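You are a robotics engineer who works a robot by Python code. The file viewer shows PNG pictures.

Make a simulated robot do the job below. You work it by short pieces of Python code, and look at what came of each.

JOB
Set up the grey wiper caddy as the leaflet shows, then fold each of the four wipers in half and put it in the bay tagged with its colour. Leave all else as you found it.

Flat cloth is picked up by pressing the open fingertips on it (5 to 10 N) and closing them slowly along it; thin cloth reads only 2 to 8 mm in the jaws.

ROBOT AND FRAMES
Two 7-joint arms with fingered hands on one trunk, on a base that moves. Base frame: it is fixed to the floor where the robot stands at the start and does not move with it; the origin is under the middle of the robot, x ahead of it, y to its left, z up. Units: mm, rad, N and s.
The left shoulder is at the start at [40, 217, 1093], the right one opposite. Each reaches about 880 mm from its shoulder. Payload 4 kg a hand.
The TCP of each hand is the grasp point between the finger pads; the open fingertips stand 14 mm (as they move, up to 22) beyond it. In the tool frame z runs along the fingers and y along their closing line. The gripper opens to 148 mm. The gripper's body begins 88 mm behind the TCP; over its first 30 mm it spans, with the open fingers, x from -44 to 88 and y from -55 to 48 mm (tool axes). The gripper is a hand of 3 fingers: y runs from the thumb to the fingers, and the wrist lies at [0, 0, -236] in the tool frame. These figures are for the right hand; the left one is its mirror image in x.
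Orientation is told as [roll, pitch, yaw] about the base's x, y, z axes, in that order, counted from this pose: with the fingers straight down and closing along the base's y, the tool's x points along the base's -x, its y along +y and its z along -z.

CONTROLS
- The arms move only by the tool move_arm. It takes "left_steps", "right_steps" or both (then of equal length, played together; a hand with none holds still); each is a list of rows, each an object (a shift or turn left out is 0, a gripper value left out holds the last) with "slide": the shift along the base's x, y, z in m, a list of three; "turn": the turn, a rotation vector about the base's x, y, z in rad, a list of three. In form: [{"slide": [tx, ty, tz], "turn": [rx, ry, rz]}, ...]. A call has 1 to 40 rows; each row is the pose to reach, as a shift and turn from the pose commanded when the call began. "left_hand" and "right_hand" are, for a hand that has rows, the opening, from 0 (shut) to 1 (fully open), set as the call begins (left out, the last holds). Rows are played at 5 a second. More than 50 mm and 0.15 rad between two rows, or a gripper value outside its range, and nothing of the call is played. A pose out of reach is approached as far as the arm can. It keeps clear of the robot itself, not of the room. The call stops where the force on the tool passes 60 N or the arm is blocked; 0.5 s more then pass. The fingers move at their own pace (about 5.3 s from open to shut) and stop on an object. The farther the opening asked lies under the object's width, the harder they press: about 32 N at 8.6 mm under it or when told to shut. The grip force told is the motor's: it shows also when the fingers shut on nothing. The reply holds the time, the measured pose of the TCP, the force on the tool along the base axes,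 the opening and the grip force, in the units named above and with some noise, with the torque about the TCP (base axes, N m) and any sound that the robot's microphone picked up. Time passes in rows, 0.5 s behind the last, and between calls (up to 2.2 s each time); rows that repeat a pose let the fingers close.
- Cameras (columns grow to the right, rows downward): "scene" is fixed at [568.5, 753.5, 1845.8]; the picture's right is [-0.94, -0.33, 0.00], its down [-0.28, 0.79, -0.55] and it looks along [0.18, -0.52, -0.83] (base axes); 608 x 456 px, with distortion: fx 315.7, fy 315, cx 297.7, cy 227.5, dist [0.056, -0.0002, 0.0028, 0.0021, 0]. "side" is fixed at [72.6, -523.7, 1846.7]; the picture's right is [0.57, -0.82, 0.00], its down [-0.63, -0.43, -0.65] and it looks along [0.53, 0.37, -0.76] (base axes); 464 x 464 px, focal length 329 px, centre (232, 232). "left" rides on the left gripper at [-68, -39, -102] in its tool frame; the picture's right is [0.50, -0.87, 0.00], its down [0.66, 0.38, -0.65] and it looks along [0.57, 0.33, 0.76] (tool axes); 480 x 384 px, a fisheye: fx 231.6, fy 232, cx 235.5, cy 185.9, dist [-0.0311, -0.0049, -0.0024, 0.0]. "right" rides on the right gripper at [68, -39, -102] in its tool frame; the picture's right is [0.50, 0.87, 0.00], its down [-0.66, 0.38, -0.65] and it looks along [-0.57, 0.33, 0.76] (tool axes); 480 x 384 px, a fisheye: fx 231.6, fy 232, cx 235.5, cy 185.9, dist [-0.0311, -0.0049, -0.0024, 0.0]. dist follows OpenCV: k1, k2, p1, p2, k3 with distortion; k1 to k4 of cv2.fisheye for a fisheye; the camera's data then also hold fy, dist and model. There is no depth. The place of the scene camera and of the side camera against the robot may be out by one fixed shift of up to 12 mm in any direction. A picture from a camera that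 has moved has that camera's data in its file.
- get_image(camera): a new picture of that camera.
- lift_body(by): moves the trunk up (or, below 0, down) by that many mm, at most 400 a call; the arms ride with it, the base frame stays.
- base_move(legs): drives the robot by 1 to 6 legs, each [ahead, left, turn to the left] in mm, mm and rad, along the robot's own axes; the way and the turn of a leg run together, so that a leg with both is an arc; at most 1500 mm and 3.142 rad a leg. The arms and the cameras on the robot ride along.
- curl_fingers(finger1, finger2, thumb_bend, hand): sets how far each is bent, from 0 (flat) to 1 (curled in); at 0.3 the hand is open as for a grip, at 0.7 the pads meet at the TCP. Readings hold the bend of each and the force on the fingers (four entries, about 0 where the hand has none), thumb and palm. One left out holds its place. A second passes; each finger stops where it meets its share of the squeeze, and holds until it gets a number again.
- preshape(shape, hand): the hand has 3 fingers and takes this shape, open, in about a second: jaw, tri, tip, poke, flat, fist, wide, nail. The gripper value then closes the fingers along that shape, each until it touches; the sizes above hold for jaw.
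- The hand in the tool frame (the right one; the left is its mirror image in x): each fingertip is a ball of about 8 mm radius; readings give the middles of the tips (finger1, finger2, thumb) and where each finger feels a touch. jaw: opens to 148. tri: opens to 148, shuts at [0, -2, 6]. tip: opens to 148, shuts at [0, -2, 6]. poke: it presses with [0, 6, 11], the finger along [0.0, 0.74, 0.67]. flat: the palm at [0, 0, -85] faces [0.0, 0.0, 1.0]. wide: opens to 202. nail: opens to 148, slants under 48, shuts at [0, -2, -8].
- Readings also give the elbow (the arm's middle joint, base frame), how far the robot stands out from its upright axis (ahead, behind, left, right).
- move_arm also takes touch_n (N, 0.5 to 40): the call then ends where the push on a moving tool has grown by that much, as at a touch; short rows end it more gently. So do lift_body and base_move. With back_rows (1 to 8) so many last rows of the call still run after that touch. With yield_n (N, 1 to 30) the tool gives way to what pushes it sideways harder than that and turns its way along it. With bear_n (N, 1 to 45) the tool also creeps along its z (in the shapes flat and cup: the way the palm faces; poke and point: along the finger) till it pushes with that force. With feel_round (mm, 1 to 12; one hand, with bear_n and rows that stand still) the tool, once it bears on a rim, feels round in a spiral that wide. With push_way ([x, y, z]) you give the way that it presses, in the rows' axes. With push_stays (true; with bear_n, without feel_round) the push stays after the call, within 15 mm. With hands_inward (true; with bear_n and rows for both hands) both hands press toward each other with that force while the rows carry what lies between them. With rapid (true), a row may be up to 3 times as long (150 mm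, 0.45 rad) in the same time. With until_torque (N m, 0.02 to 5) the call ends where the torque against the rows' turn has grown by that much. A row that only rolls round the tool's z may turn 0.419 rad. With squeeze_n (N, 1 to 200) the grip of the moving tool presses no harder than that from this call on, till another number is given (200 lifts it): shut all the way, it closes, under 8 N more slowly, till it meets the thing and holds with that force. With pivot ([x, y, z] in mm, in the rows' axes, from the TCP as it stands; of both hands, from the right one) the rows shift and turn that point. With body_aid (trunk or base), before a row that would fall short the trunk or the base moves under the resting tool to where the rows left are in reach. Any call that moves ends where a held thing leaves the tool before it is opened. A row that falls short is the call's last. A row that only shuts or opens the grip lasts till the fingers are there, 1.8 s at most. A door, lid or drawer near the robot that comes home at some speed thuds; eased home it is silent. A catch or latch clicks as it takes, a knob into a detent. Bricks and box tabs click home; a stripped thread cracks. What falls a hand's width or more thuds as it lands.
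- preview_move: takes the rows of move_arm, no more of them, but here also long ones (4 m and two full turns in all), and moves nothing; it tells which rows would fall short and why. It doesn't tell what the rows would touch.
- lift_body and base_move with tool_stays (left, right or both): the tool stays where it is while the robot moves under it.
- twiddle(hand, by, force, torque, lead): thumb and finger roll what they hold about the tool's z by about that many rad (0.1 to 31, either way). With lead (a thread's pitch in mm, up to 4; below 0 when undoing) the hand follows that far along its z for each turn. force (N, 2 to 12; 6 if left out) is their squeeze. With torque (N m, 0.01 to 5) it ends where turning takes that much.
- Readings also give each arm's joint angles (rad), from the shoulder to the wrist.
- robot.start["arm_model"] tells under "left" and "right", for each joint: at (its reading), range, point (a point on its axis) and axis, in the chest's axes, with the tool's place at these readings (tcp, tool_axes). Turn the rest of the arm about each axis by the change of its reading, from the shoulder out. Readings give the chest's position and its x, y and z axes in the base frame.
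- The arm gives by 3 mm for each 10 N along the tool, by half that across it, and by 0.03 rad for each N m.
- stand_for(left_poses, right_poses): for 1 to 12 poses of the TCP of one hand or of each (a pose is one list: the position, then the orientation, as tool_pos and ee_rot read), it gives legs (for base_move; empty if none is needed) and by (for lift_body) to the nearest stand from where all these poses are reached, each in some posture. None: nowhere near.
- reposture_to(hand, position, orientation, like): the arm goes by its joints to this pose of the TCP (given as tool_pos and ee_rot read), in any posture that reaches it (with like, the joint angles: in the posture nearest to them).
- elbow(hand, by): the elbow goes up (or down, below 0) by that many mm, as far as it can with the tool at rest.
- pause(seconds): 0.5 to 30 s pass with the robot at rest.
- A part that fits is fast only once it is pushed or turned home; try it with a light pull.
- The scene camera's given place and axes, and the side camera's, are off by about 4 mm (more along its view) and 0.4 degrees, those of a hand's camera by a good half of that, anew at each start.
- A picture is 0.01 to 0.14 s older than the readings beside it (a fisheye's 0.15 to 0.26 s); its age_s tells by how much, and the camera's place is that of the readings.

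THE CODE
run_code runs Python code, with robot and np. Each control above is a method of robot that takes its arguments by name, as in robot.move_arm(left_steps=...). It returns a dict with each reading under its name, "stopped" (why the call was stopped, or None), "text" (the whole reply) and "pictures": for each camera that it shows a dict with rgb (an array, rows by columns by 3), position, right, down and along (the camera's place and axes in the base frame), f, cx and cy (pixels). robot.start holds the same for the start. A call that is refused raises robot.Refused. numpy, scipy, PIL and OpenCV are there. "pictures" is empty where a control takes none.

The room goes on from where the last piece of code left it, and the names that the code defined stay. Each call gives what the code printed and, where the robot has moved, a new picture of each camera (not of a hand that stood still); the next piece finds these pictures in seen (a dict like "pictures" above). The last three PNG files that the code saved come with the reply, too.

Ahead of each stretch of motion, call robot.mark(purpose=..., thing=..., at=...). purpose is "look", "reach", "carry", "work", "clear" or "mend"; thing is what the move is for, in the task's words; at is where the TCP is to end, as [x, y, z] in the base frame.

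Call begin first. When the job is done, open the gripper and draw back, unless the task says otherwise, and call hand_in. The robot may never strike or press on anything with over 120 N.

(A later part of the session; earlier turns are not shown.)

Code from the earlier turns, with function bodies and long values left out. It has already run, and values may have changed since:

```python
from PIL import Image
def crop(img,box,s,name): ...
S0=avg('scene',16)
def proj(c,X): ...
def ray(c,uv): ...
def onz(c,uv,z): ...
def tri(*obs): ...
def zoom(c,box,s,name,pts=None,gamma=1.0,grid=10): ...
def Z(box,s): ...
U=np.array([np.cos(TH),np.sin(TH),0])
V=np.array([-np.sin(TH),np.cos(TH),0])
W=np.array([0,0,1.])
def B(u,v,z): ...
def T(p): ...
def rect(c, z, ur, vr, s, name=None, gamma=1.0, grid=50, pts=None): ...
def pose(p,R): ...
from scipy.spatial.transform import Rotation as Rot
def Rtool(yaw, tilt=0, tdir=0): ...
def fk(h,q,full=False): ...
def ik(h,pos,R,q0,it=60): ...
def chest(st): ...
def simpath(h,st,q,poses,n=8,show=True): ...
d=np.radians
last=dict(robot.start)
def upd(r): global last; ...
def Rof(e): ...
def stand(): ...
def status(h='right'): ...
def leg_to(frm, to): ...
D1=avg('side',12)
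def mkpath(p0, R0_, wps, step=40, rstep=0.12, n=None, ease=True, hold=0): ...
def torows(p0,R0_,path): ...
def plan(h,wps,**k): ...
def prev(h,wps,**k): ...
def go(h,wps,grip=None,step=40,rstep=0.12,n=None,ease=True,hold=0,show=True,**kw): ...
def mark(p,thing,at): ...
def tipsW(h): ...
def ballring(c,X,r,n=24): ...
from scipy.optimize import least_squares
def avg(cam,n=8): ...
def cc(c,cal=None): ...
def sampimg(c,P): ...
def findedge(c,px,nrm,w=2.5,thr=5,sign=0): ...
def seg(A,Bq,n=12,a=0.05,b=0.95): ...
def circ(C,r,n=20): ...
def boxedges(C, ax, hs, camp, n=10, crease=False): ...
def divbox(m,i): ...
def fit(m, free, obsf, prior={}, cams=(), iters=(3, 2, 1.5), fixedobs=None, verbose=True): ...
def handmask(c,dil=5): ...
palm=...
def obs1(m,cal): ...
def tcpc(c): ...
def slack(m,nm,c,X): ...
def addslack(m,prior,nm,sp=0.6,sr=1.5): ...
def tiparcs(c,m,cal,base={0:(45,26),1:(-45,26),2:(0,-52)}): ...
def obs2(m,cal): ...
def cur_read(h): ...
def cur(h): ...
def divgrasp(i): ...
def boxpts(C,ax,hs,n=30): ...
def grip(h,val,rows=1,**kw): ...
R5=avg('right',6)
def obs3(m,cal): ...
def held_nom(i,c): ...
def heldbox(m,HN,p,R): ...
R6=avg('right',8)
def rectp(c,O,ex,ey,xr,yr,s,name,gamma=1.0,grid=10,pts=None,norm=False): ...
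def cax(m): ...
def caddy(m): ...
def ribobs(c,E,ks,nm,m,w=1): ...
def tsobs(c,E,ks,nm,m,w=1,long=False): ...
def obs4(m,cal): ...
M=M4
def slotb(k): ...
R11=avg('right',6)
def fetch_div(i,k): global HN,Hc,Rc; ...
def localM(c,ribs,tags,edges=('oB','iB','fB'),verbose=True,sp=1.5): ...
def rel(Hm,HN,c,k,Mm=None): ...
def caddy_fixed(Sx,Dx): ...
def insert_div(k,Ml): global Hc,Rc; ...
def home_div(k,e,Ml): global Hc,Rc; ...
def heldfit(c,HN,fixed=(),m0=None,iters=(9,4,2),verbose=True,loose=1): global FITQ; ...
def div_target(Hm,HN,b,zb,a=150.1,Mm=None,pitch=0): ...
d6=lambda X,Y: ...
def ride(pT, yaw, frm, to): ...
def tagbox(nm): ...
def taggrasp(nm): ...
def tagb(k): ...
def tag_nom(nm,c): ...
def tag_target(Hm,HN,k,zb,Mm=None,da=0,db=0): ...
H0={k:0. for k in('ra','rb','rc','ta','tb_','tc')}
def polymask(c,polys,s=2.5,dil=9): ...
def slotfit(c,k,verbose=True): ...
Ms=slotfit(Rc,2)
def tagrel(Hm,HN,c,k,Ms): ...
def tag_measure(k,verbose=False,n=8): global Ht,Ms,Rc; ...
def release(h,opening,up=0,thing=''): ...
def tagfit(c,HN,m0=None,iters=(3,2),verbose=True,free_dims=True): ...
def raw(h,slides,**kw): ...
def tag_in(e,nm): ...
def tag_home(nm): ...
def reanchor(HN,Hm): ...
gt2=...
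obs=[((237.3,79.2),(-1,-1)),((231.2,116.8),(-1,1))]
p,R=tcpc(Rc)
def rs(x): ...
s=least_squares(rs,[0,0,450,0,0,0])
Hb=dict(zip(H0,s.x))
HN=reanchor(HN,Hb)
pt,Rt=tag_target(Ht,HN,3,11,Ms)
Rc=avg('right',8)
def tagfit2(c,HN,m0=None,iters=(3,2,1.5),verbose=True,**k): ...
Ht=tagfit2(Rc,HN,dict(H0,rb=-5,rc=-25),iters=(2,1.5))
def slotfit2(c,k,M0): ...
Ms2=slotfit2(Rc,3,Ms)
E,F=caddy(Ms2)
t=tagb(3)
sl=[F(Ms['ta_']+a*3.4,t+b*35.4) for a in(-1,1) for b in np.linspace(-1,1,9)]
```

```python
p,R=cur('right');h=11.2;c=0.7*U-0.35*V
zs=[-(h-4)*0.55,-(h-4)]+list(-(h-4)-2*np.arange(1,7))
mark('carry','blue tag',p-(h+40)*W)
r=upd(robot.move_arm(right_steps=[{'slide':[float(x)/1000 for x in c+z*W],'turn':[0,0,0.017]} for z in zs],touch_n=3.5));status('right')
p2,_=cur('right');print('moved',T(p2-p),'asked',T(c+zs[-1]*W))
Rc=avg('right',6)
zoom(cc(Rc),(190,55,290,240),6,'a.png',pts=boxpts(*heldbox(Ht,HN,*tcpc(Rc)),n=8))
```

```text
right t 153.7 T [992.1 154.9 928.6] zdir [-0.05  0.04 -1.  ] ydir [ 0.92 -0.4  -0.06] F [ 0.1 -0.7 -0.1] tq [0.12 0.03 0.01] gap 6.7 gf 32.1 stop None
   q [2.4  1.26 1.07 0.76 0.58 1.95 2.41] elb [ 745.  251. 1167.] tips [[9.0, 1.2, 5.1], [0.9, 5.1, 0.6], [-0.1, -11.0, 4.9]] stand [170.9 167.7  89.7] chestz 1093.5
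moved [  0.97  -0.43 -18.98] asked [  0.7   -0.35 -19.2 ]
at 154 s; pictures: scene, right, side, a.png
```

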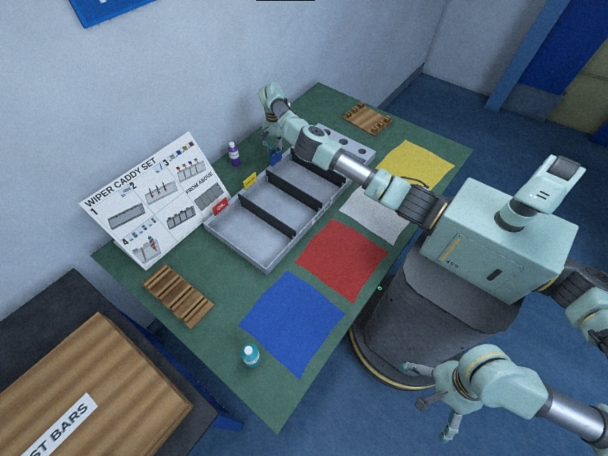

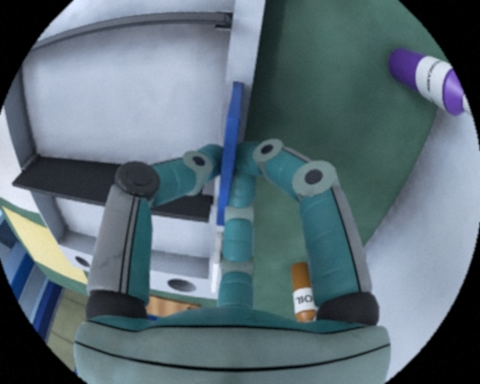

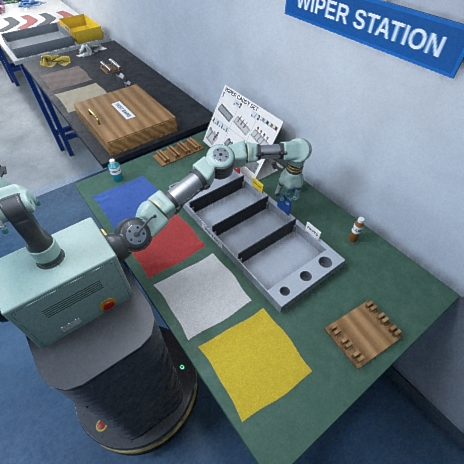

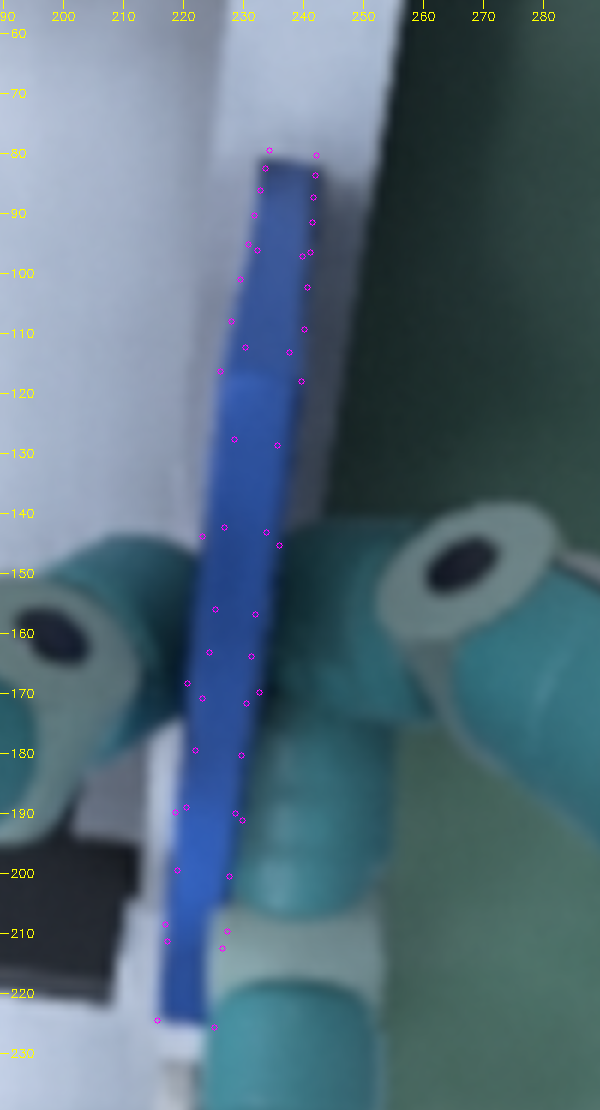

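```python
tag_home('blue')
assert abs(cur('right')[0][2]-896.5)<2.5
release('right',30,5 if last['stopped'] is None else 0,'blue tag')
Rb=avg('right',8);Sx=avg('scene',12);Dx=avg('side',12)
def botrect(c,u,v,name=None,s=5):
    q=cc(c);a=B(u,v,0)-q['position'];a[2]=0;a/=np.linalg.norm(a);ex=np.cross(a,W)
    return rectp(q,B(u,v,0),ex,W,(-45,45),(975,795),s,name,grid=10)
o=[botrect(Rb,1155.5,246),botrect(R6,1155.5,246),botrect(R5,1155.5,246)]
Image.fromarray(np.hstack(o)).save('a.png')
o=[botrect(Rb,1131,-100.4),botrect(R11,1131,-100.4),botrect(Dx,544.5,810.3)]
Image.fromarray(np.hstack(o)).save('b.png')
```

```text
["right joints allow a turn about the tool's z of: [0.698, -5.76]", "stopped in row 9 (right hand): the force on the tool changed by as much as was asked; the commanded pose now lies on the row's line, as far along as the tool got"]
right t 156.5 T [992.3 154.6 896.2] zdir [-0.05  0.04 -1.  ] ydir [ 0.92 -0.4  -0.06] F [-0.9  0.1  4. ] tq [-0.02 -0.13  0.02] gap 7.0 gf 32.1 stop stopped in row 9 (right hand): the force on the tool changed by as much as was asked; the commanded pose now lies on the row's line, as far along as the tool got
   q [2.32 1.29 1.21 0.79 0.61 1.84 2.45] elb [ 747.  253. 1154.] tips [[9.0, 1.2, 5.1], [0.6, 4.1, 0.2], [0.1, -12.1, 4.8]] stand [170.9 167.7  89.7] chestz 1093.4
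[992.25 154.64 896.17]
right t 158.8 T [992.8 153.9 895.3] zdir [-0.05  0.04 -1.  ] ydir [ 0.92 -0.4  -0.06] F [ 3.2 -1.7  1.8] tq [ 0.   -0.17  0.1 ] gap 31.1 gf 0.0 stop None
   q [2.32 1.28 1.21 0.79 0.61 1.84 2.45] elb [ 747.  254. 1154.] tips [[20.2, 11.2, 6.1], [-22.3, 13.1, 6.6], [0.4, -23.0, 6.1]] stand [170.9 167.7  89.7] chestz 1093.5
at 159 s; pictures: scene, right, side, a.png, b.png
```

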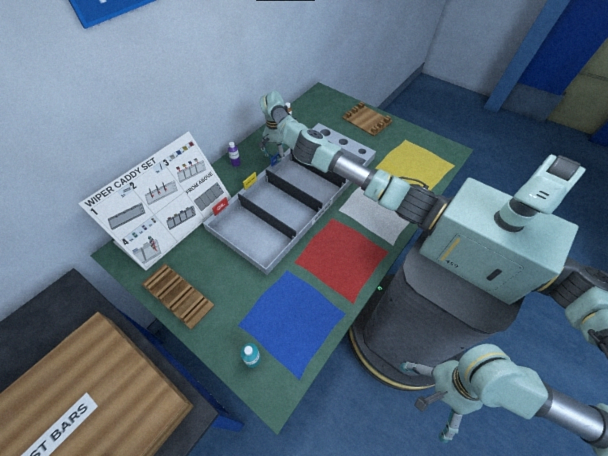

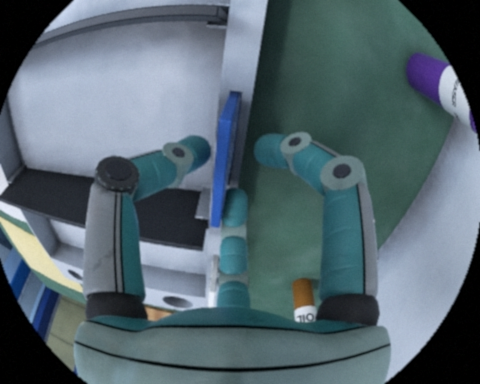

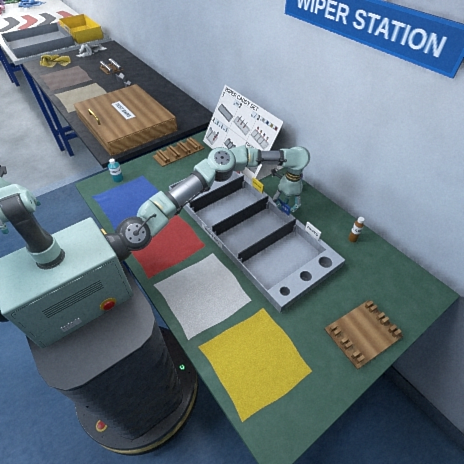

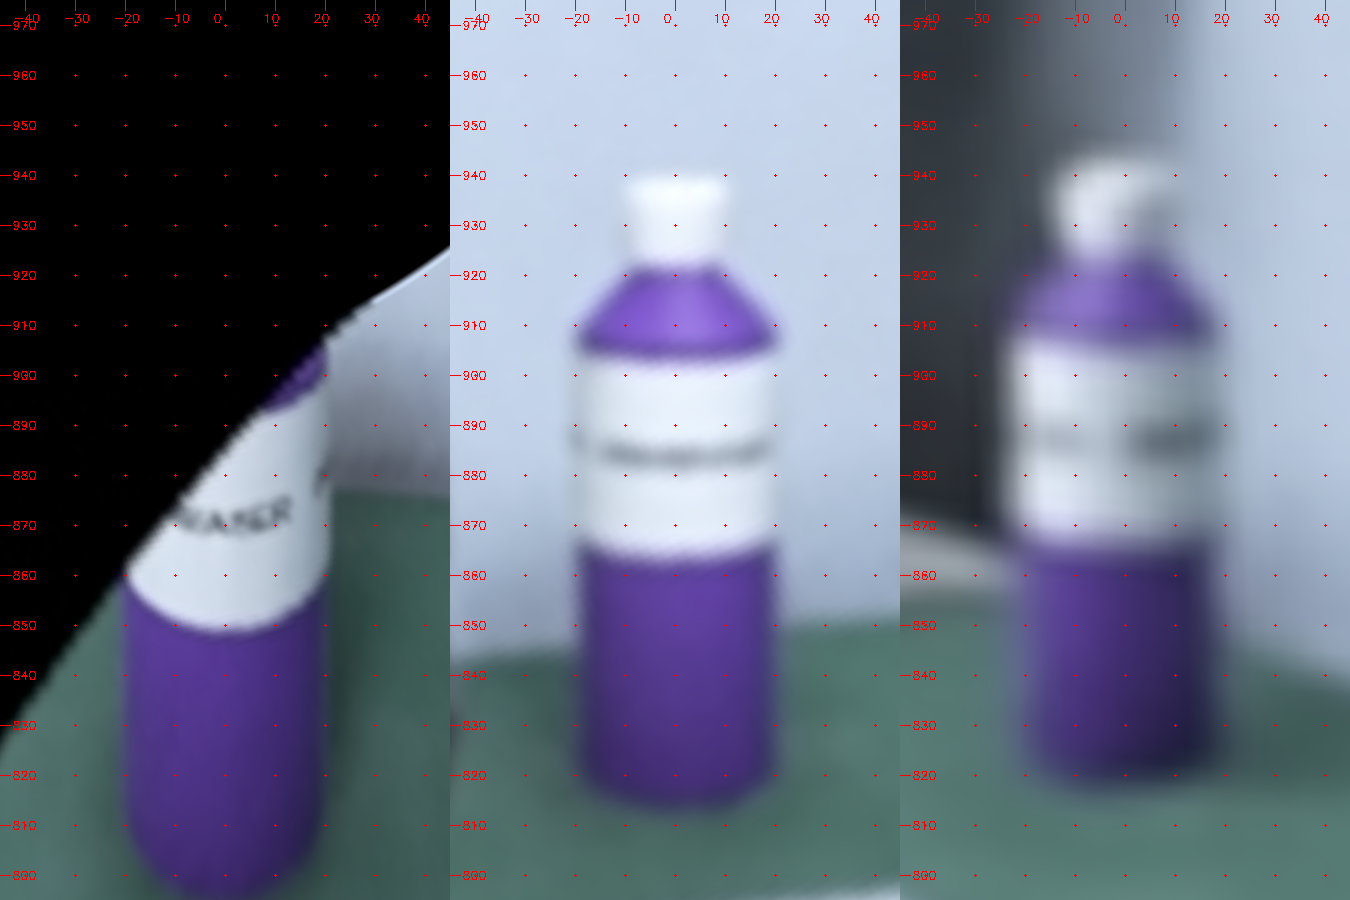

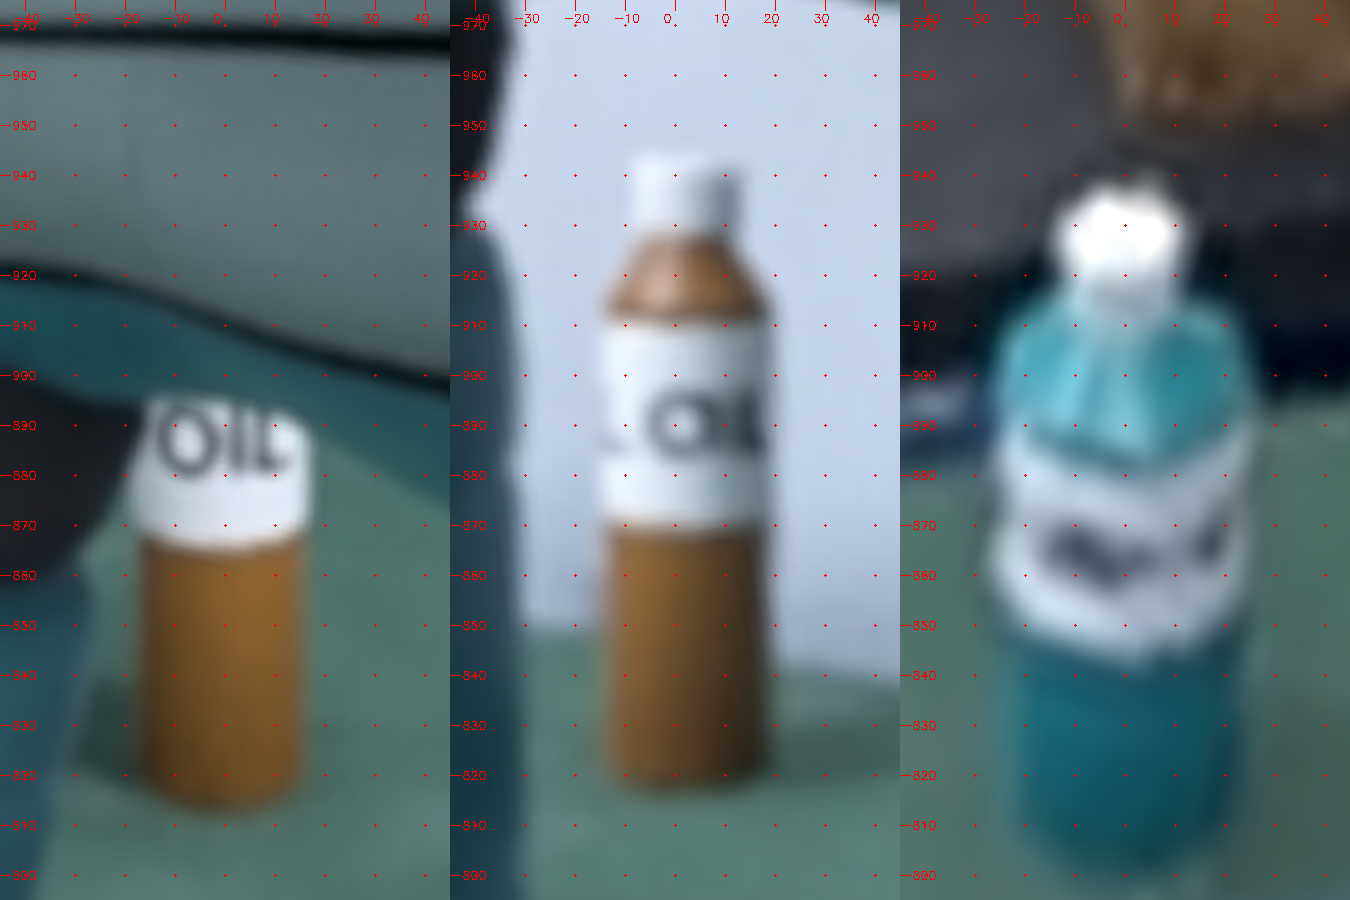

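```python
p,R=cur('right');tp=T(p)
Rtl=Rtool(d(15),d(10),d(75))
TEAL=np.array([544.5,810.3])
pg=B(TEAL[0],TEAL[1],884)-6*Rtl[:,2]
pre=pg-75*Rtl[:,2]*0+B(0,-4,68)
R1_=Rot.from_euler('z',d(8)).as_matrix()@R
wp=[(p+4*U,R1_),(p+4*U+40*W,R1_),(B(900,420,975),Rtool(d(-60),d(4),d(30))),(pre,Rtl)]
r=prev('right',wp+[(pg,Rtl)],step=45,rstep=0.14)
E,F=caddy(M);HO={i:F(M['hu%d'%i],M['hv']) for i in(1,2,3)};print({i:T(HO[i]) for i in HO})
Rpl=Rtool(d(-91),d(10),d(-31))
r=prev('right',[(p+40*W,R),(HO[1]+85*W,Rpl),(HO[1]+30*W,Rpl)])
```

```text
28 every row is in reach
right fingertips at the last pose, as now bent (base frame): [[751.0, 608.0, 883.0], [793.0, 608.0, 886.0], [769.0, 573.0, 880.0]]
{1: array([ 933.09, -126.22,  864.78]), 2: array([ 832.86, -125.7 ,  864.78]), 3: array([ 733.34, -125.19,  864.78])}
14 every row is in reach
right fingertips at the last pose, as now bent (base frame): [[862.0, -401.0, 888.0], [849.0, -441.0, 891.0], [823.0, -408.0, 885.0]]
at 159 s; pictures: scene, side
```

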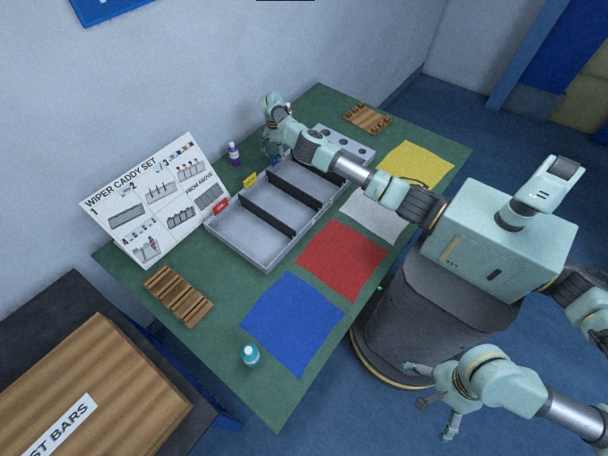

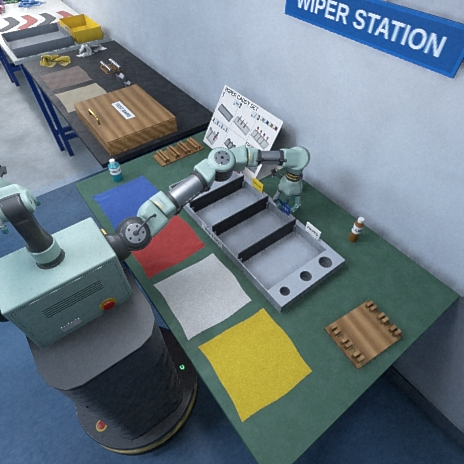

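```python
mark('clear','blue tag',p+42*W)
r=go('right',[(p+4*U,R1_),(p+4*U+40*W,R1_)],step=14,rstep=0.1,ease=False)
mark('reach','teal bottle',pg)
r=go('right',[(B(900,420,978),Rtool(d(-55),d(4),d(30))),(pre+B(30,-60,12),Rtool(d(5),d(9),d(70))),(pre,Rtl)],step=46,rstep=0.14,grip=70/148,hold=2)
Rb=avg('right',8)
def botpts(u,v,r,z0=821,z1=897,zc=929,n=24,ax=W,C=None):
    C=B(u,v,0) if C is None else C
    return list(circ(C+z0*W,r,n)[0])+list(circ(C+z1*W,r,n)[0])+list(circ(C+zc*W,10,n//2)[0])
zoom(cc(Rb),(0,0,480,384),2.5,'a.png',grid=40)
zoom(cc(Rb),(170,50,330,210),6,'b.png',pts=botpts(*TEAL,23.5))
```

```text
["right joints allow a turn about the tool's z of: [0.873, -5.585]"]
right t 161.3 T [995.7 153.5 935.1] zdir [-0.06  0.04 -1.  ] ydir [ 0.96 -0.27 -0.07] F [-0.8  0.2 -0.3] tq [-0.03 -0.14  0.  ] gap 30.7 gf 0.1 stop None
   q [2.43 1.29 0.99 0.69 0.58 2.01 2.26] elb [ 747.  242. 1163.] tips [[20.2, 11.2, 6.1], [-19.9, 11.0, 5.5], [0.4, -23.0, 6.1]] stand [170.9 167.7  89.7] chestz 1093.5
["right joints allow a turn about the tool's z of: [1.571, -4.887]"]
right t 166.5 T [543.8 804.5 957.8] zdir [ 0.05  0.17 -0.98] ydir [-0.26  0.95  0.15] F [ 0.6 -0.2 -0.9] tq [0.06 0.09 0.05] gap 69.9 gf 0.1 stop None
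   q [ 1.97 -0.18  2.04  1.11  0.7   1.49  1.62] elb [ 351.  547. 1222.] tips [[36.6, 21.5, 6.2], [-36.9, 21.4, 6.3], [0.2, -43.2, 6.0]] stand [170.9 167.7  89.7] chestz 1093.6
at 166 s; pictures: scene, right, side, a.png, b.png
```

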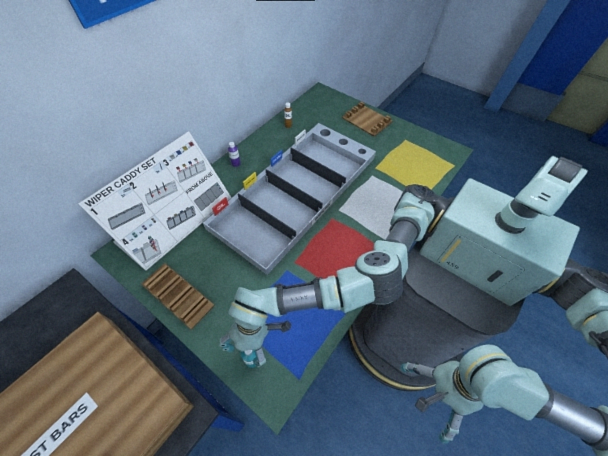

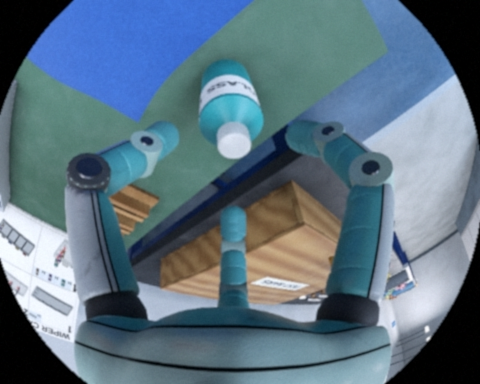

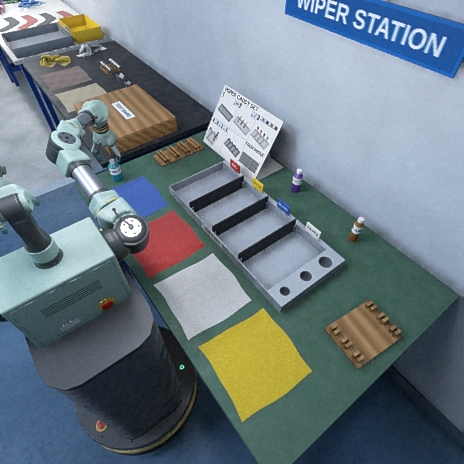

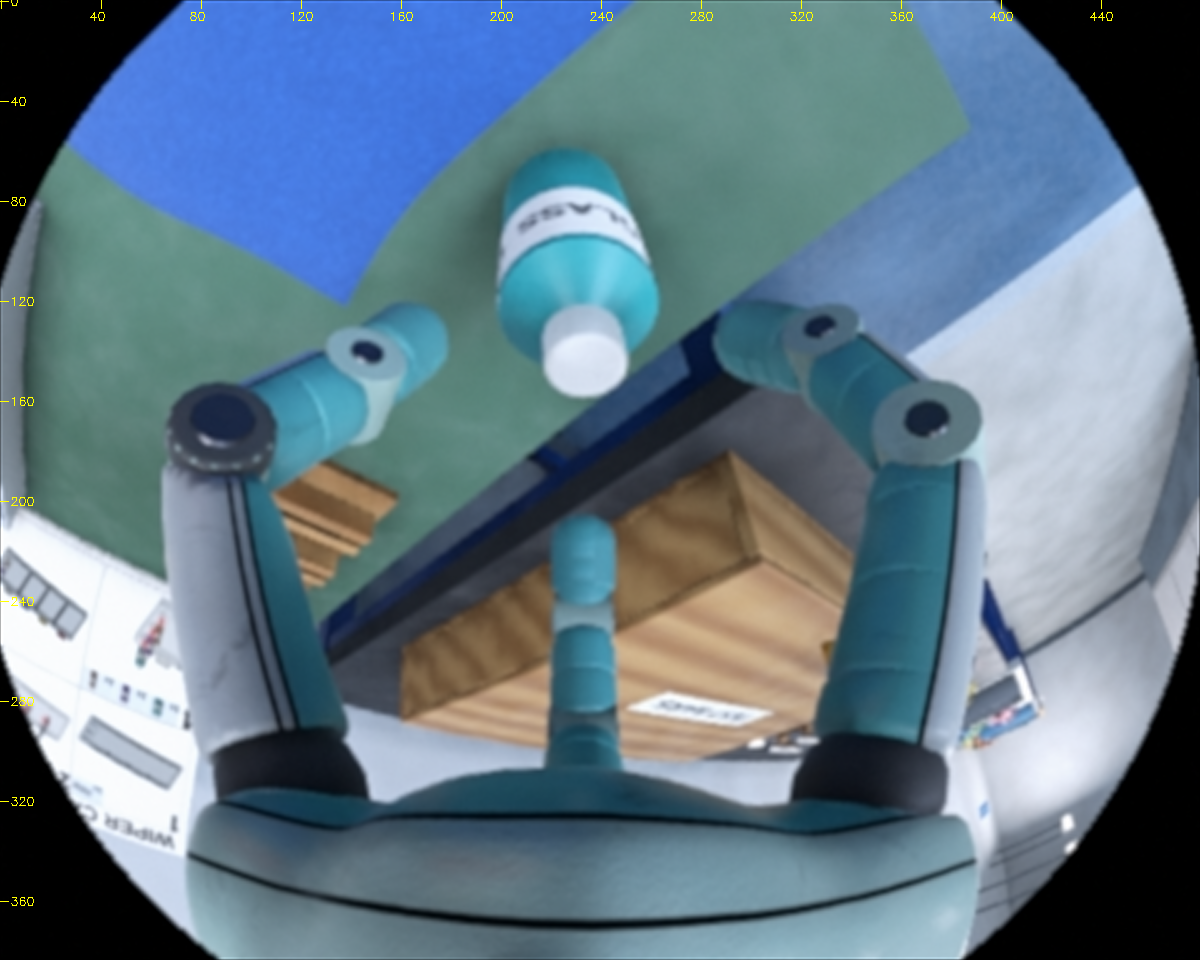

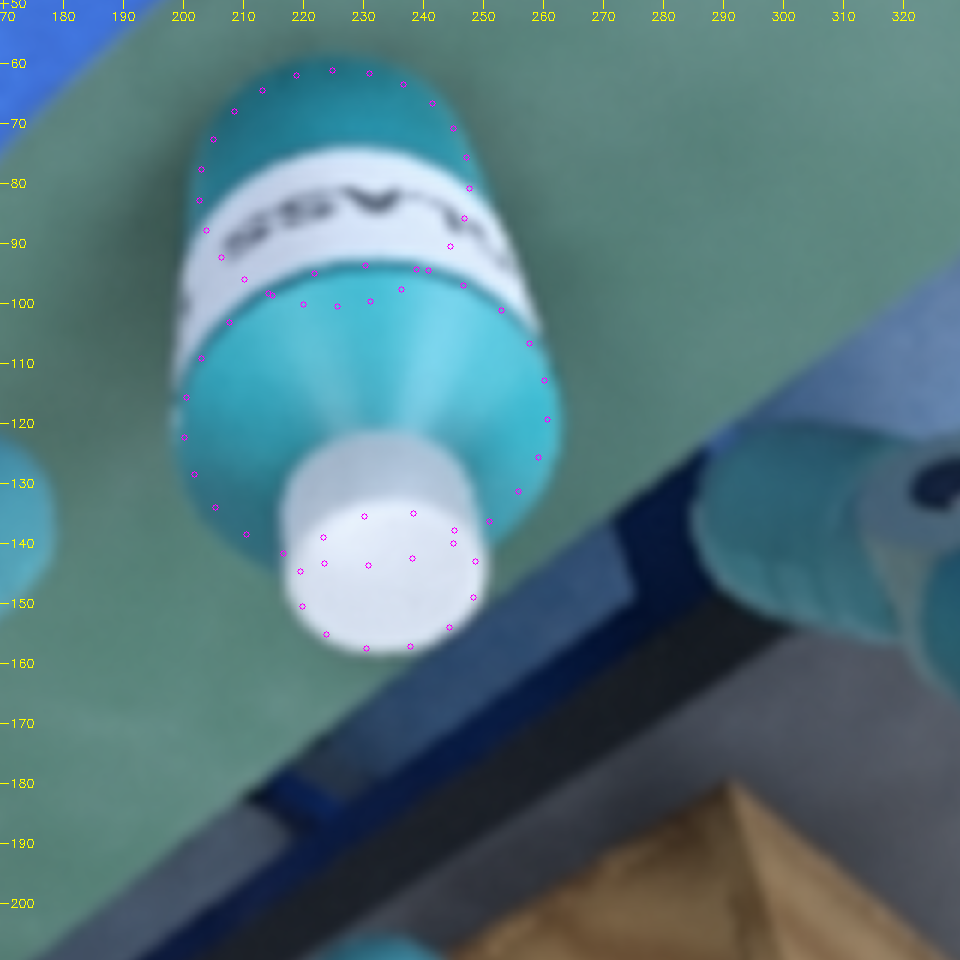

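```python
def botedges(C,ax,m,camp,parts='sblc'):
    # C: bottom centre, ax: axis; heights from bottom
    E={};a=camp-C;a=a-ax*(a@ax);D=np.linalg.norm(a);a/=D;b=np.cross(ax,a);R=m['R'];ph=np.arccos(R/D)
    def arc(z,r,t0,t1,n):
        t=np.linspace(t0,t1,n)[:,None];return C+z*ax+r*(np.cos(t)*a+np.sin(t)*b),-np.sin(t)*a+np.cos(t)*b
    if 's' in parts:
        for s in(-1,1):
            o=R*(np.cos(ph)*a+s*np.sin(ph)*b);E['side',s]=seg(C+o+4*ax,C+o+(m['zs']-2)*ax,20,0,1)
    if 'b' in parts: E['bot']=arc(0.5,R,-ph*0.9,ph*0.9,15)
    if 'l' in parts: E['l0']=arc(m['zl0'],R,-ph*0.85,ph*0.85,13);E['l1']=arc(m['zl1'],R,-ph*0.85,ph*0.85,13)
    if 'c' in parts: E['cap']=arc(m['zc'],m['rc'],1.7,2*np.pi-1.7,13);E['cap0']=arc(m['zc0'],m['rc'],-1.2,1.2,9)
    return E
def botfit(views,m,free,prior={},iters=(4,2.5,1.5),verbose=True):
    def ob(m,cal):
        o=[];ax=W+m.get('lu',0)/1000*U+m.get('lv',0)/1000*V;ax/=np.linalg.norm(ax)
        C=B(m['u'],m['v'],m['z0']+m.get('zp',0))-ax*m.get('zp',0)
        for c,parts,w in views:
            for k,e in botedges(C,ax,m,cc(c,cal)['position'],parts).items(): o.append((c,k,*e,{'thr':3,'w':w,'ws':1 if c['name'] in('left','right') else 0.5}))
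        return o
    mm,_,dd,_=fit(m,free,ob,prior=prior,iters=iters,verbose=verbose)
    if verbose: print({(k[0][:2],k[2]):(len(r),round(float(np.median(r)),2)) for k,r in dd.items() if len(r)})
    return mm
def botov(c,m,box,s,name):
    ax=W+m.get('lu',0)/1000*U+m.get('lv',0)/1000*V;ax/=np.linalg.norm(ax);C=B(m['u'],m['v'],m['z0']+m.get('zp',0))-ax*m.get('zp',0)
    zoom(cc(c),box,s,name,pts=np.vstack([e[0] for e in botedges(C,ax,m,cc(c)['position']).values()]),grid=20)
BT={'u':544.5,'v':810.3,'z0':821.,'R':24.5,'zs':76.,'zl0':40.,'zl1':75.,'zc':108.,'zc0':92.,'rc':11.}
BT=botfit([(Rb,'sblc',1),(S0,'sbc',0.4),(D1,'s',0.4)],BT,['u','v','R','zl0','zl1','zc','zc0','rc'],prior={'zc':(108,2)})
botov(Rb,BT,(170,50,330,210),6,'b.png')
```

```text
{'u': '543.8±0.1', 'v': '809.4±0.2', 'R': '24.7±0.1', 'zl0': '43.0±0.5', 'zl1': '78.8±0.4', 'zc': '108.8±0.4', 'zc0': '95.2±0.5', 'rc': '11.0±0.2'}
{('ri', ('side', -1)): (18, -0.07), ('ri', ('side', 1)): (17, 0.03), ('ri', 'bot'): (15, -0.09), ('ri', 'l0'): (13, -0.01), ('ri', 'l1'): (13, -0.03), ('ri', 'cap'): (13, -0.0), ('ri', 'cap0'): (9, 0.01), ('sc', ('side', -1)): (20, 0.24), ('sc', ('side', 1)): (19, 0.46), ('sc', 'bot'): (12, 0.1), ('sc', 'cap'): (13, 0.06), ('sc', 'cap0'): (4, 0.4), ('si', ('side', -1)): (13, -0.05), ('si', ('side', 1)): (18, 0.06)}
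at 166 s; pictures: b.png
```

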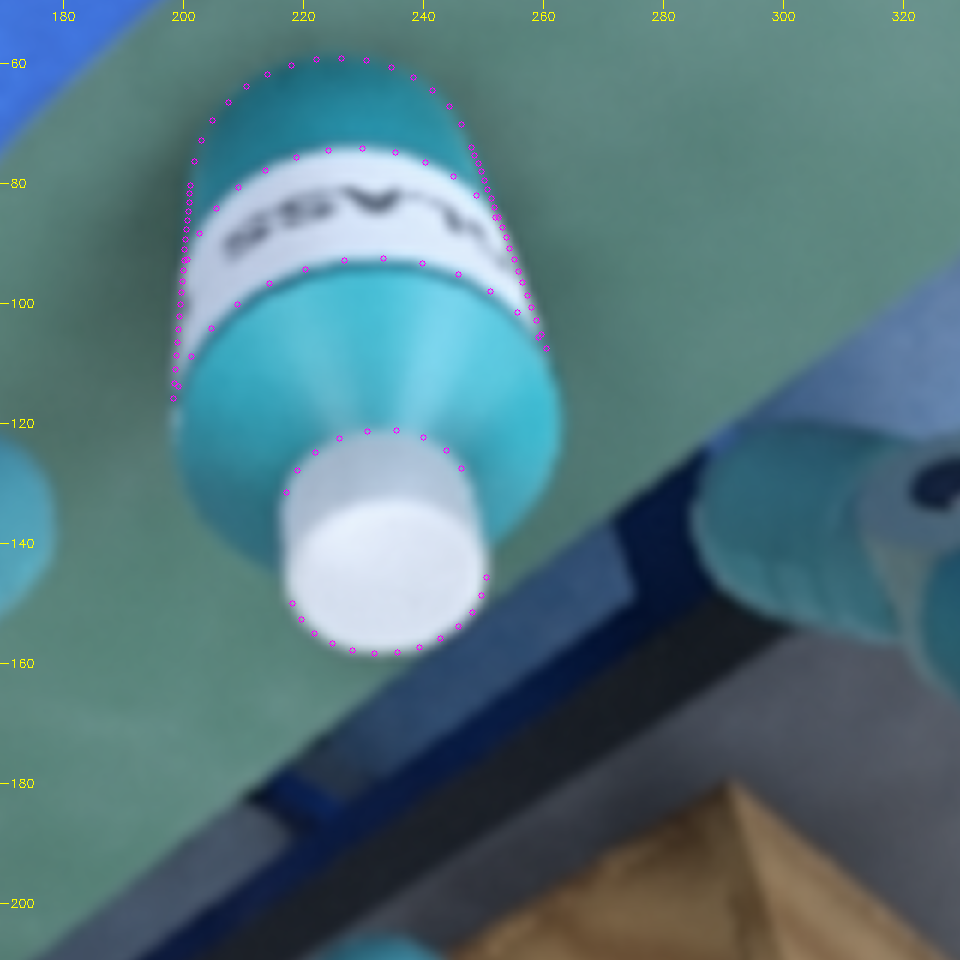

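```python
pg=B(BT['u'],BT['v'],888)-6*Rtl[:,2]
mark('reach','teal bottle',pg)
r=go('right',[(pg+30*W,Rtl),(pg,Rtl)],step=22)
r=grip('right',0,squeeze_n=22)
Rb2=avg('right',8)
BT['zp']=67.;BT['lu']=0.;BT['lv']=0.
BT2=botfit([(Rb2,'sblc',1)],BT,['u','v','lu','lv','z0'],prior={'z0':(821,0.7),'lu':(0,10),'lv':(0,10)})
botov(Rb2,BT2,(150,50,330,270),5,'b.png')
```

```text
["right joints allow a turn about the tool's z of: [1.571, -4.887]"]
right t 167.9 T [544.1 808.8 893.8] zdir [ 0.05  0.17 -0.98] ydir [-0.26  0.95  0.15] F [0.1 0.3 0. ] tq [-0.04  0.04  0.03] gap 69.9 gf 0.1 stop None
   q [ 1.86 -0.18  2.05  1.13  0.83  1.39  1.62] elb [ 349.  559. 1185.] tips [[36.6, 21.5, 6.2], [-36.9, 21.4, 6.3], [0.2, -43.2, 6.0]] stand [170.9 167.7  89.7] chestz 1093.6
right t 169.6 T [544.1 808.5 893.3] zdir [ 0.05  0.17 -0.98] ydir [-0.26  0.95  0.15] F [-0.2 -0.6  0. ] tq [ 0.01 -0.07  0.03] gap 43.7 gf 22.1 stop None
   q [ 1.86 -0.18  2.05  1.13  0.83  1.39  1.63] elb [ 349.  559. 1184.] tips [[25.8, 16.0, 4.7], [-22.6, 13.1, 4.5], [-0.1, -29.2, 5.9]] stand [170.9 167.7  89.7] chestz 1093.6
   ff [19.7, 19.1, 0.0, 0.0, 19.7, 0.0] bend [0.58, 0.61, 0.58]
{'u': '542.5±0.1', 'v': '808.7±0.1', 'lu': '-3.3±1.7', 'lv': '-10.8±1.8', 'z0': '822.3±0.1'}
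{('ri', ('side', -1)): (15, -0.36), ('ri', ('side', 1)): (12, 0.44), ('ri', 'bot'): (15, -0.39), ('ri', 'l0'): (13, 0.18), ('ri', 'l1'): (13, -0.35), ('ri', 'cap'): (13, -0.16), ('ri', 'cap0'): (9, 0.01)}
at 170 s; pictures: scene, right, side, b.png
```

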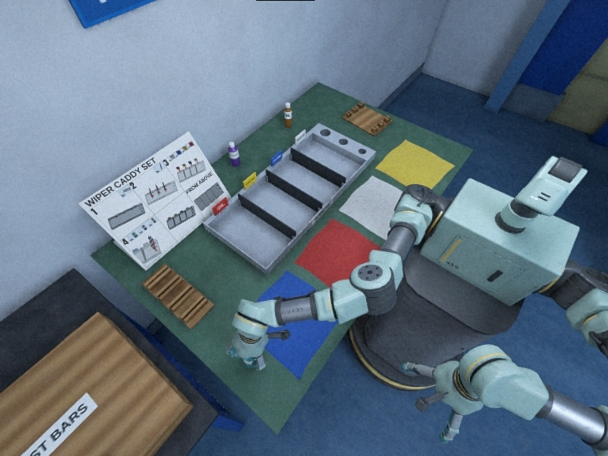

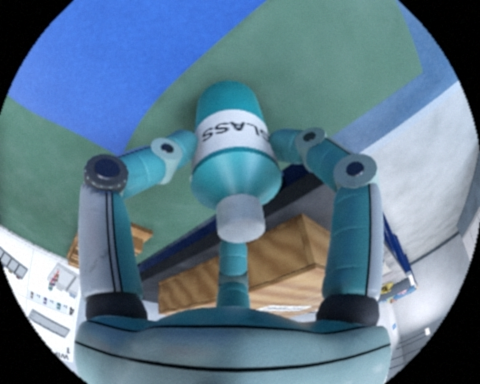

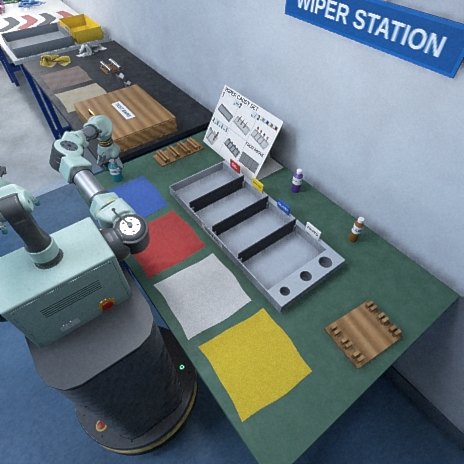

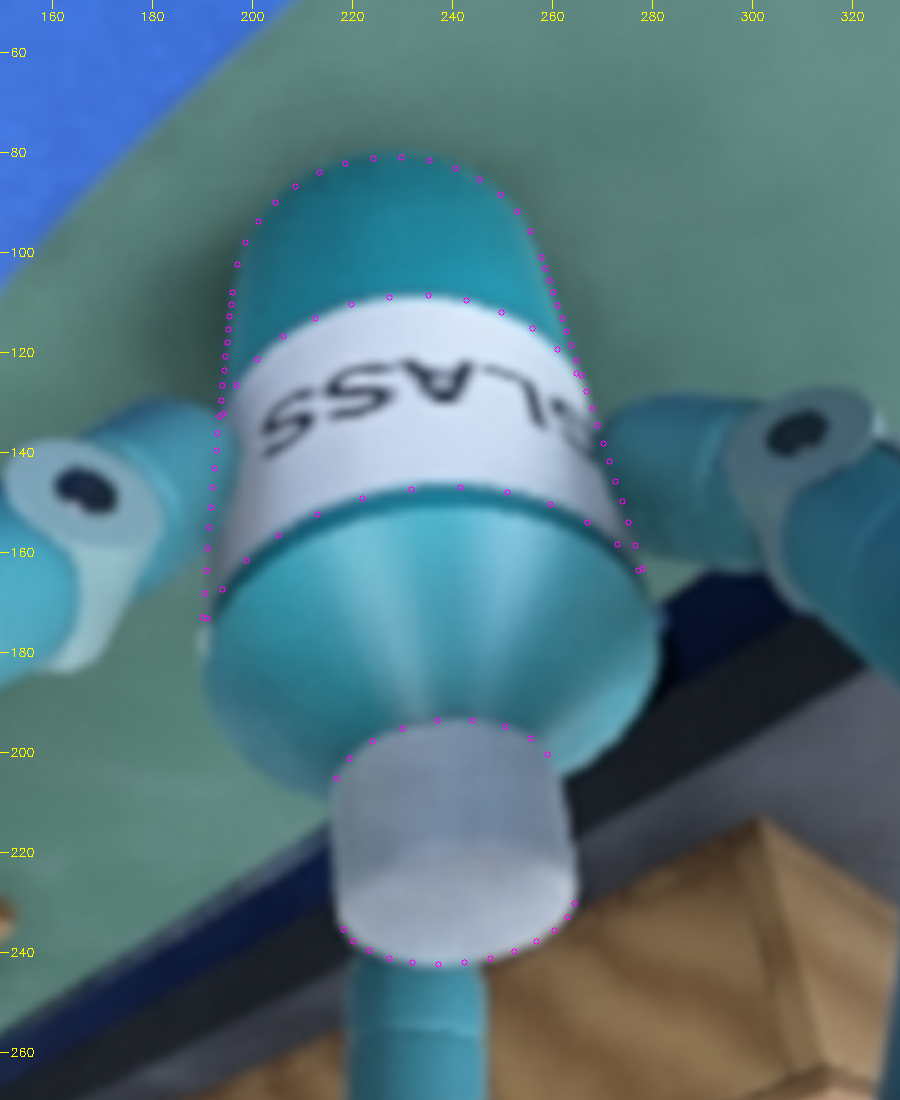

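```python
BT2=dict(BT2,lu=0.,lv=0.,z0=821.)
BT2=botfit([(Rb2,'sblc',1)],BT2,['u','v','R','zl0','zl1','zc','zc0','rc'],prior={'R':(24.5,0.3)},iters=(3,2))
def bot_inhand(m,c):
    ax=W+m.get('lu',0)/1000*U+m.get('lv',0)/1000*V;ax/=np.linalg.norm(ax);C=B(m['u'],m['v'],m['z0']+m.get('zp',0))-ax*m.get('zp',0)
    p,R=tcpc(c);return R.T@(C-p),R.T@ax
def bot_target(ih,Rapprox,Cw):
    a=Rapprox@ih[1];ax=np.cross(a,W);R=Rot.from_rotvec(ax/max(np.linalg.norm(ax),1e-9)*np.arcsin(np.linalg.norm(ax))).as_matrix()@Rapprox
    return Cw-R@ih[0],R
def bot_world(m,ih,c):
    p,R=tcpc(c);C=p+R@ih[0];ax=R@ih[1];q=T(C+ax*m['zp']);a=T(ax)
    return dict(m,u=q[0],v=q[1],z0=q[2]-m['zp'],lu=1000*a[0]/a[2],lv=1000*a[1]/a[2])
IH=bot_inhand(BT2,Rb2)
pt,Rt=bot_target(IH,Rpl,HO[1]+B(-0.8,0,16));print(T(pt))
p,R=cur('right')
wp=[(p+B(3,-8,45),R),(B(640,640,982),Rtool(d(0),d(10),d(60))),(B(800,230,985),Rtool(d(-50),d(10),d(10))),(pt+B(-8,45,25),Rt),(pt,Rt)]
r=prev('right',wp+[(pt-56*W,Rt)],step=46,rstep=0.14)
assert 'every row' in r['text']
mark('carry','teal bottle',pt-55*W)
r=go('right',wp,step=44,rstep=0.13,hold=3)
Rc=avg('right',8)
zoom(cc(Rc),(0,0,480,384),2.5,'a.png',grid=40)
Bc=botfit([(Rc,'slc',1)],bot_world(BT2,IH,Rc),['u','v','lu','lv','z0'],prior={'z0':(bot_world(BT2,IH,Rc)['z0'],0.7)})
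print({k:round(v,1) for k,v in bot_world(BT2,IH,Rc).items()})
botov(Rc,Bc,(150,50,330,270),5,'b.png')
```

```text
{'u': '542.5±0.1', 'v': '808.9±0.1', 'R': '24.3±0.1', 'zl0': '43.7±0.3', 'zl1': '78.5±0.2', 'zc': '110.1±0.2', 'zc0': '95.9±0.3', 'rc': '10.8±0.2'}
{('ri', ('side', -1)): (17, 0.1), ('ri', ('side', 1)): (15, 0.25), ('ri', 'bot'): (15, 0.01), ('ri', 'l0'): (13, -0.05), ('ri', 'l1'): (11, -0.01), ('ri', 'cap'): (13, 0.06), ('ri', 'cap0'): (9, -0.01)}
[ 931.5  -127.67  953.1 ]
30 every row is in reach
right fingertips at the last pose, as now bent (base frame): [[867.0, -397.0, 893.0], [848.0, -441.0, 896.0], [816.0, -407.0, 887.0]]
["right joints allow a turn about the tool's z of: [1.745, -4.363]"]
right t 178.2 T [ 931.2 -126.4  954.1] zdir [ 0.15 -0.09 -0.98] ydir [ 0.99 -0.01  0.15] F [-0.3 -0.7 -1.9] tq [ 0.09 -0.07  0.01] gap 44.0 gf 22.1 stop None
   q [1.79 1.78 0.82 0.94 1.21 2.27 1.3 ] elb [ 741.  105. 1093.] tips [[25.8, 16.0, 4.7], [-21.4, 14.0, 5.3], [0.0, -29.1, 5.0]] stand [170.9 167.7  89.7] chestz 1093.7
{'u': '933.2±0.1', 'v': '-125.3±0.1', 'lu': '-12.2±2.1', 'lv': '2.9±2.5', 'z0': '882.0±0.1'}
{('ri', ('side', -1)): (15, -0.26), ('ri', ('side', 1)): (15, 0.32), ('ri', 'l0'): (13, -0.24), ('ri', 'l1'): (12, -0.0), ('ri', 'cap'): (13, -0.08), ('ri', 'cap0'): (9, -0.01)}
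{'u': np.float64(932.0), 'v': np.float64(-125.0), 'z0': np.float64(881.7), 'R': np.float64(24.3), 'zs': 76.0, 'zl0': np.float64(43.7), 'zl1': np.float64(78.5), 'zc': np.float64(110.1), 'zc0': np.float64(95.9), 'rc': np.float64(10.8), 'zp': 67.0, 'lu': np.float64(-1.5), 'lv': np.float64(-1.9)}
at 178 s; pictures: scene, right, side, a.png, b.png
```

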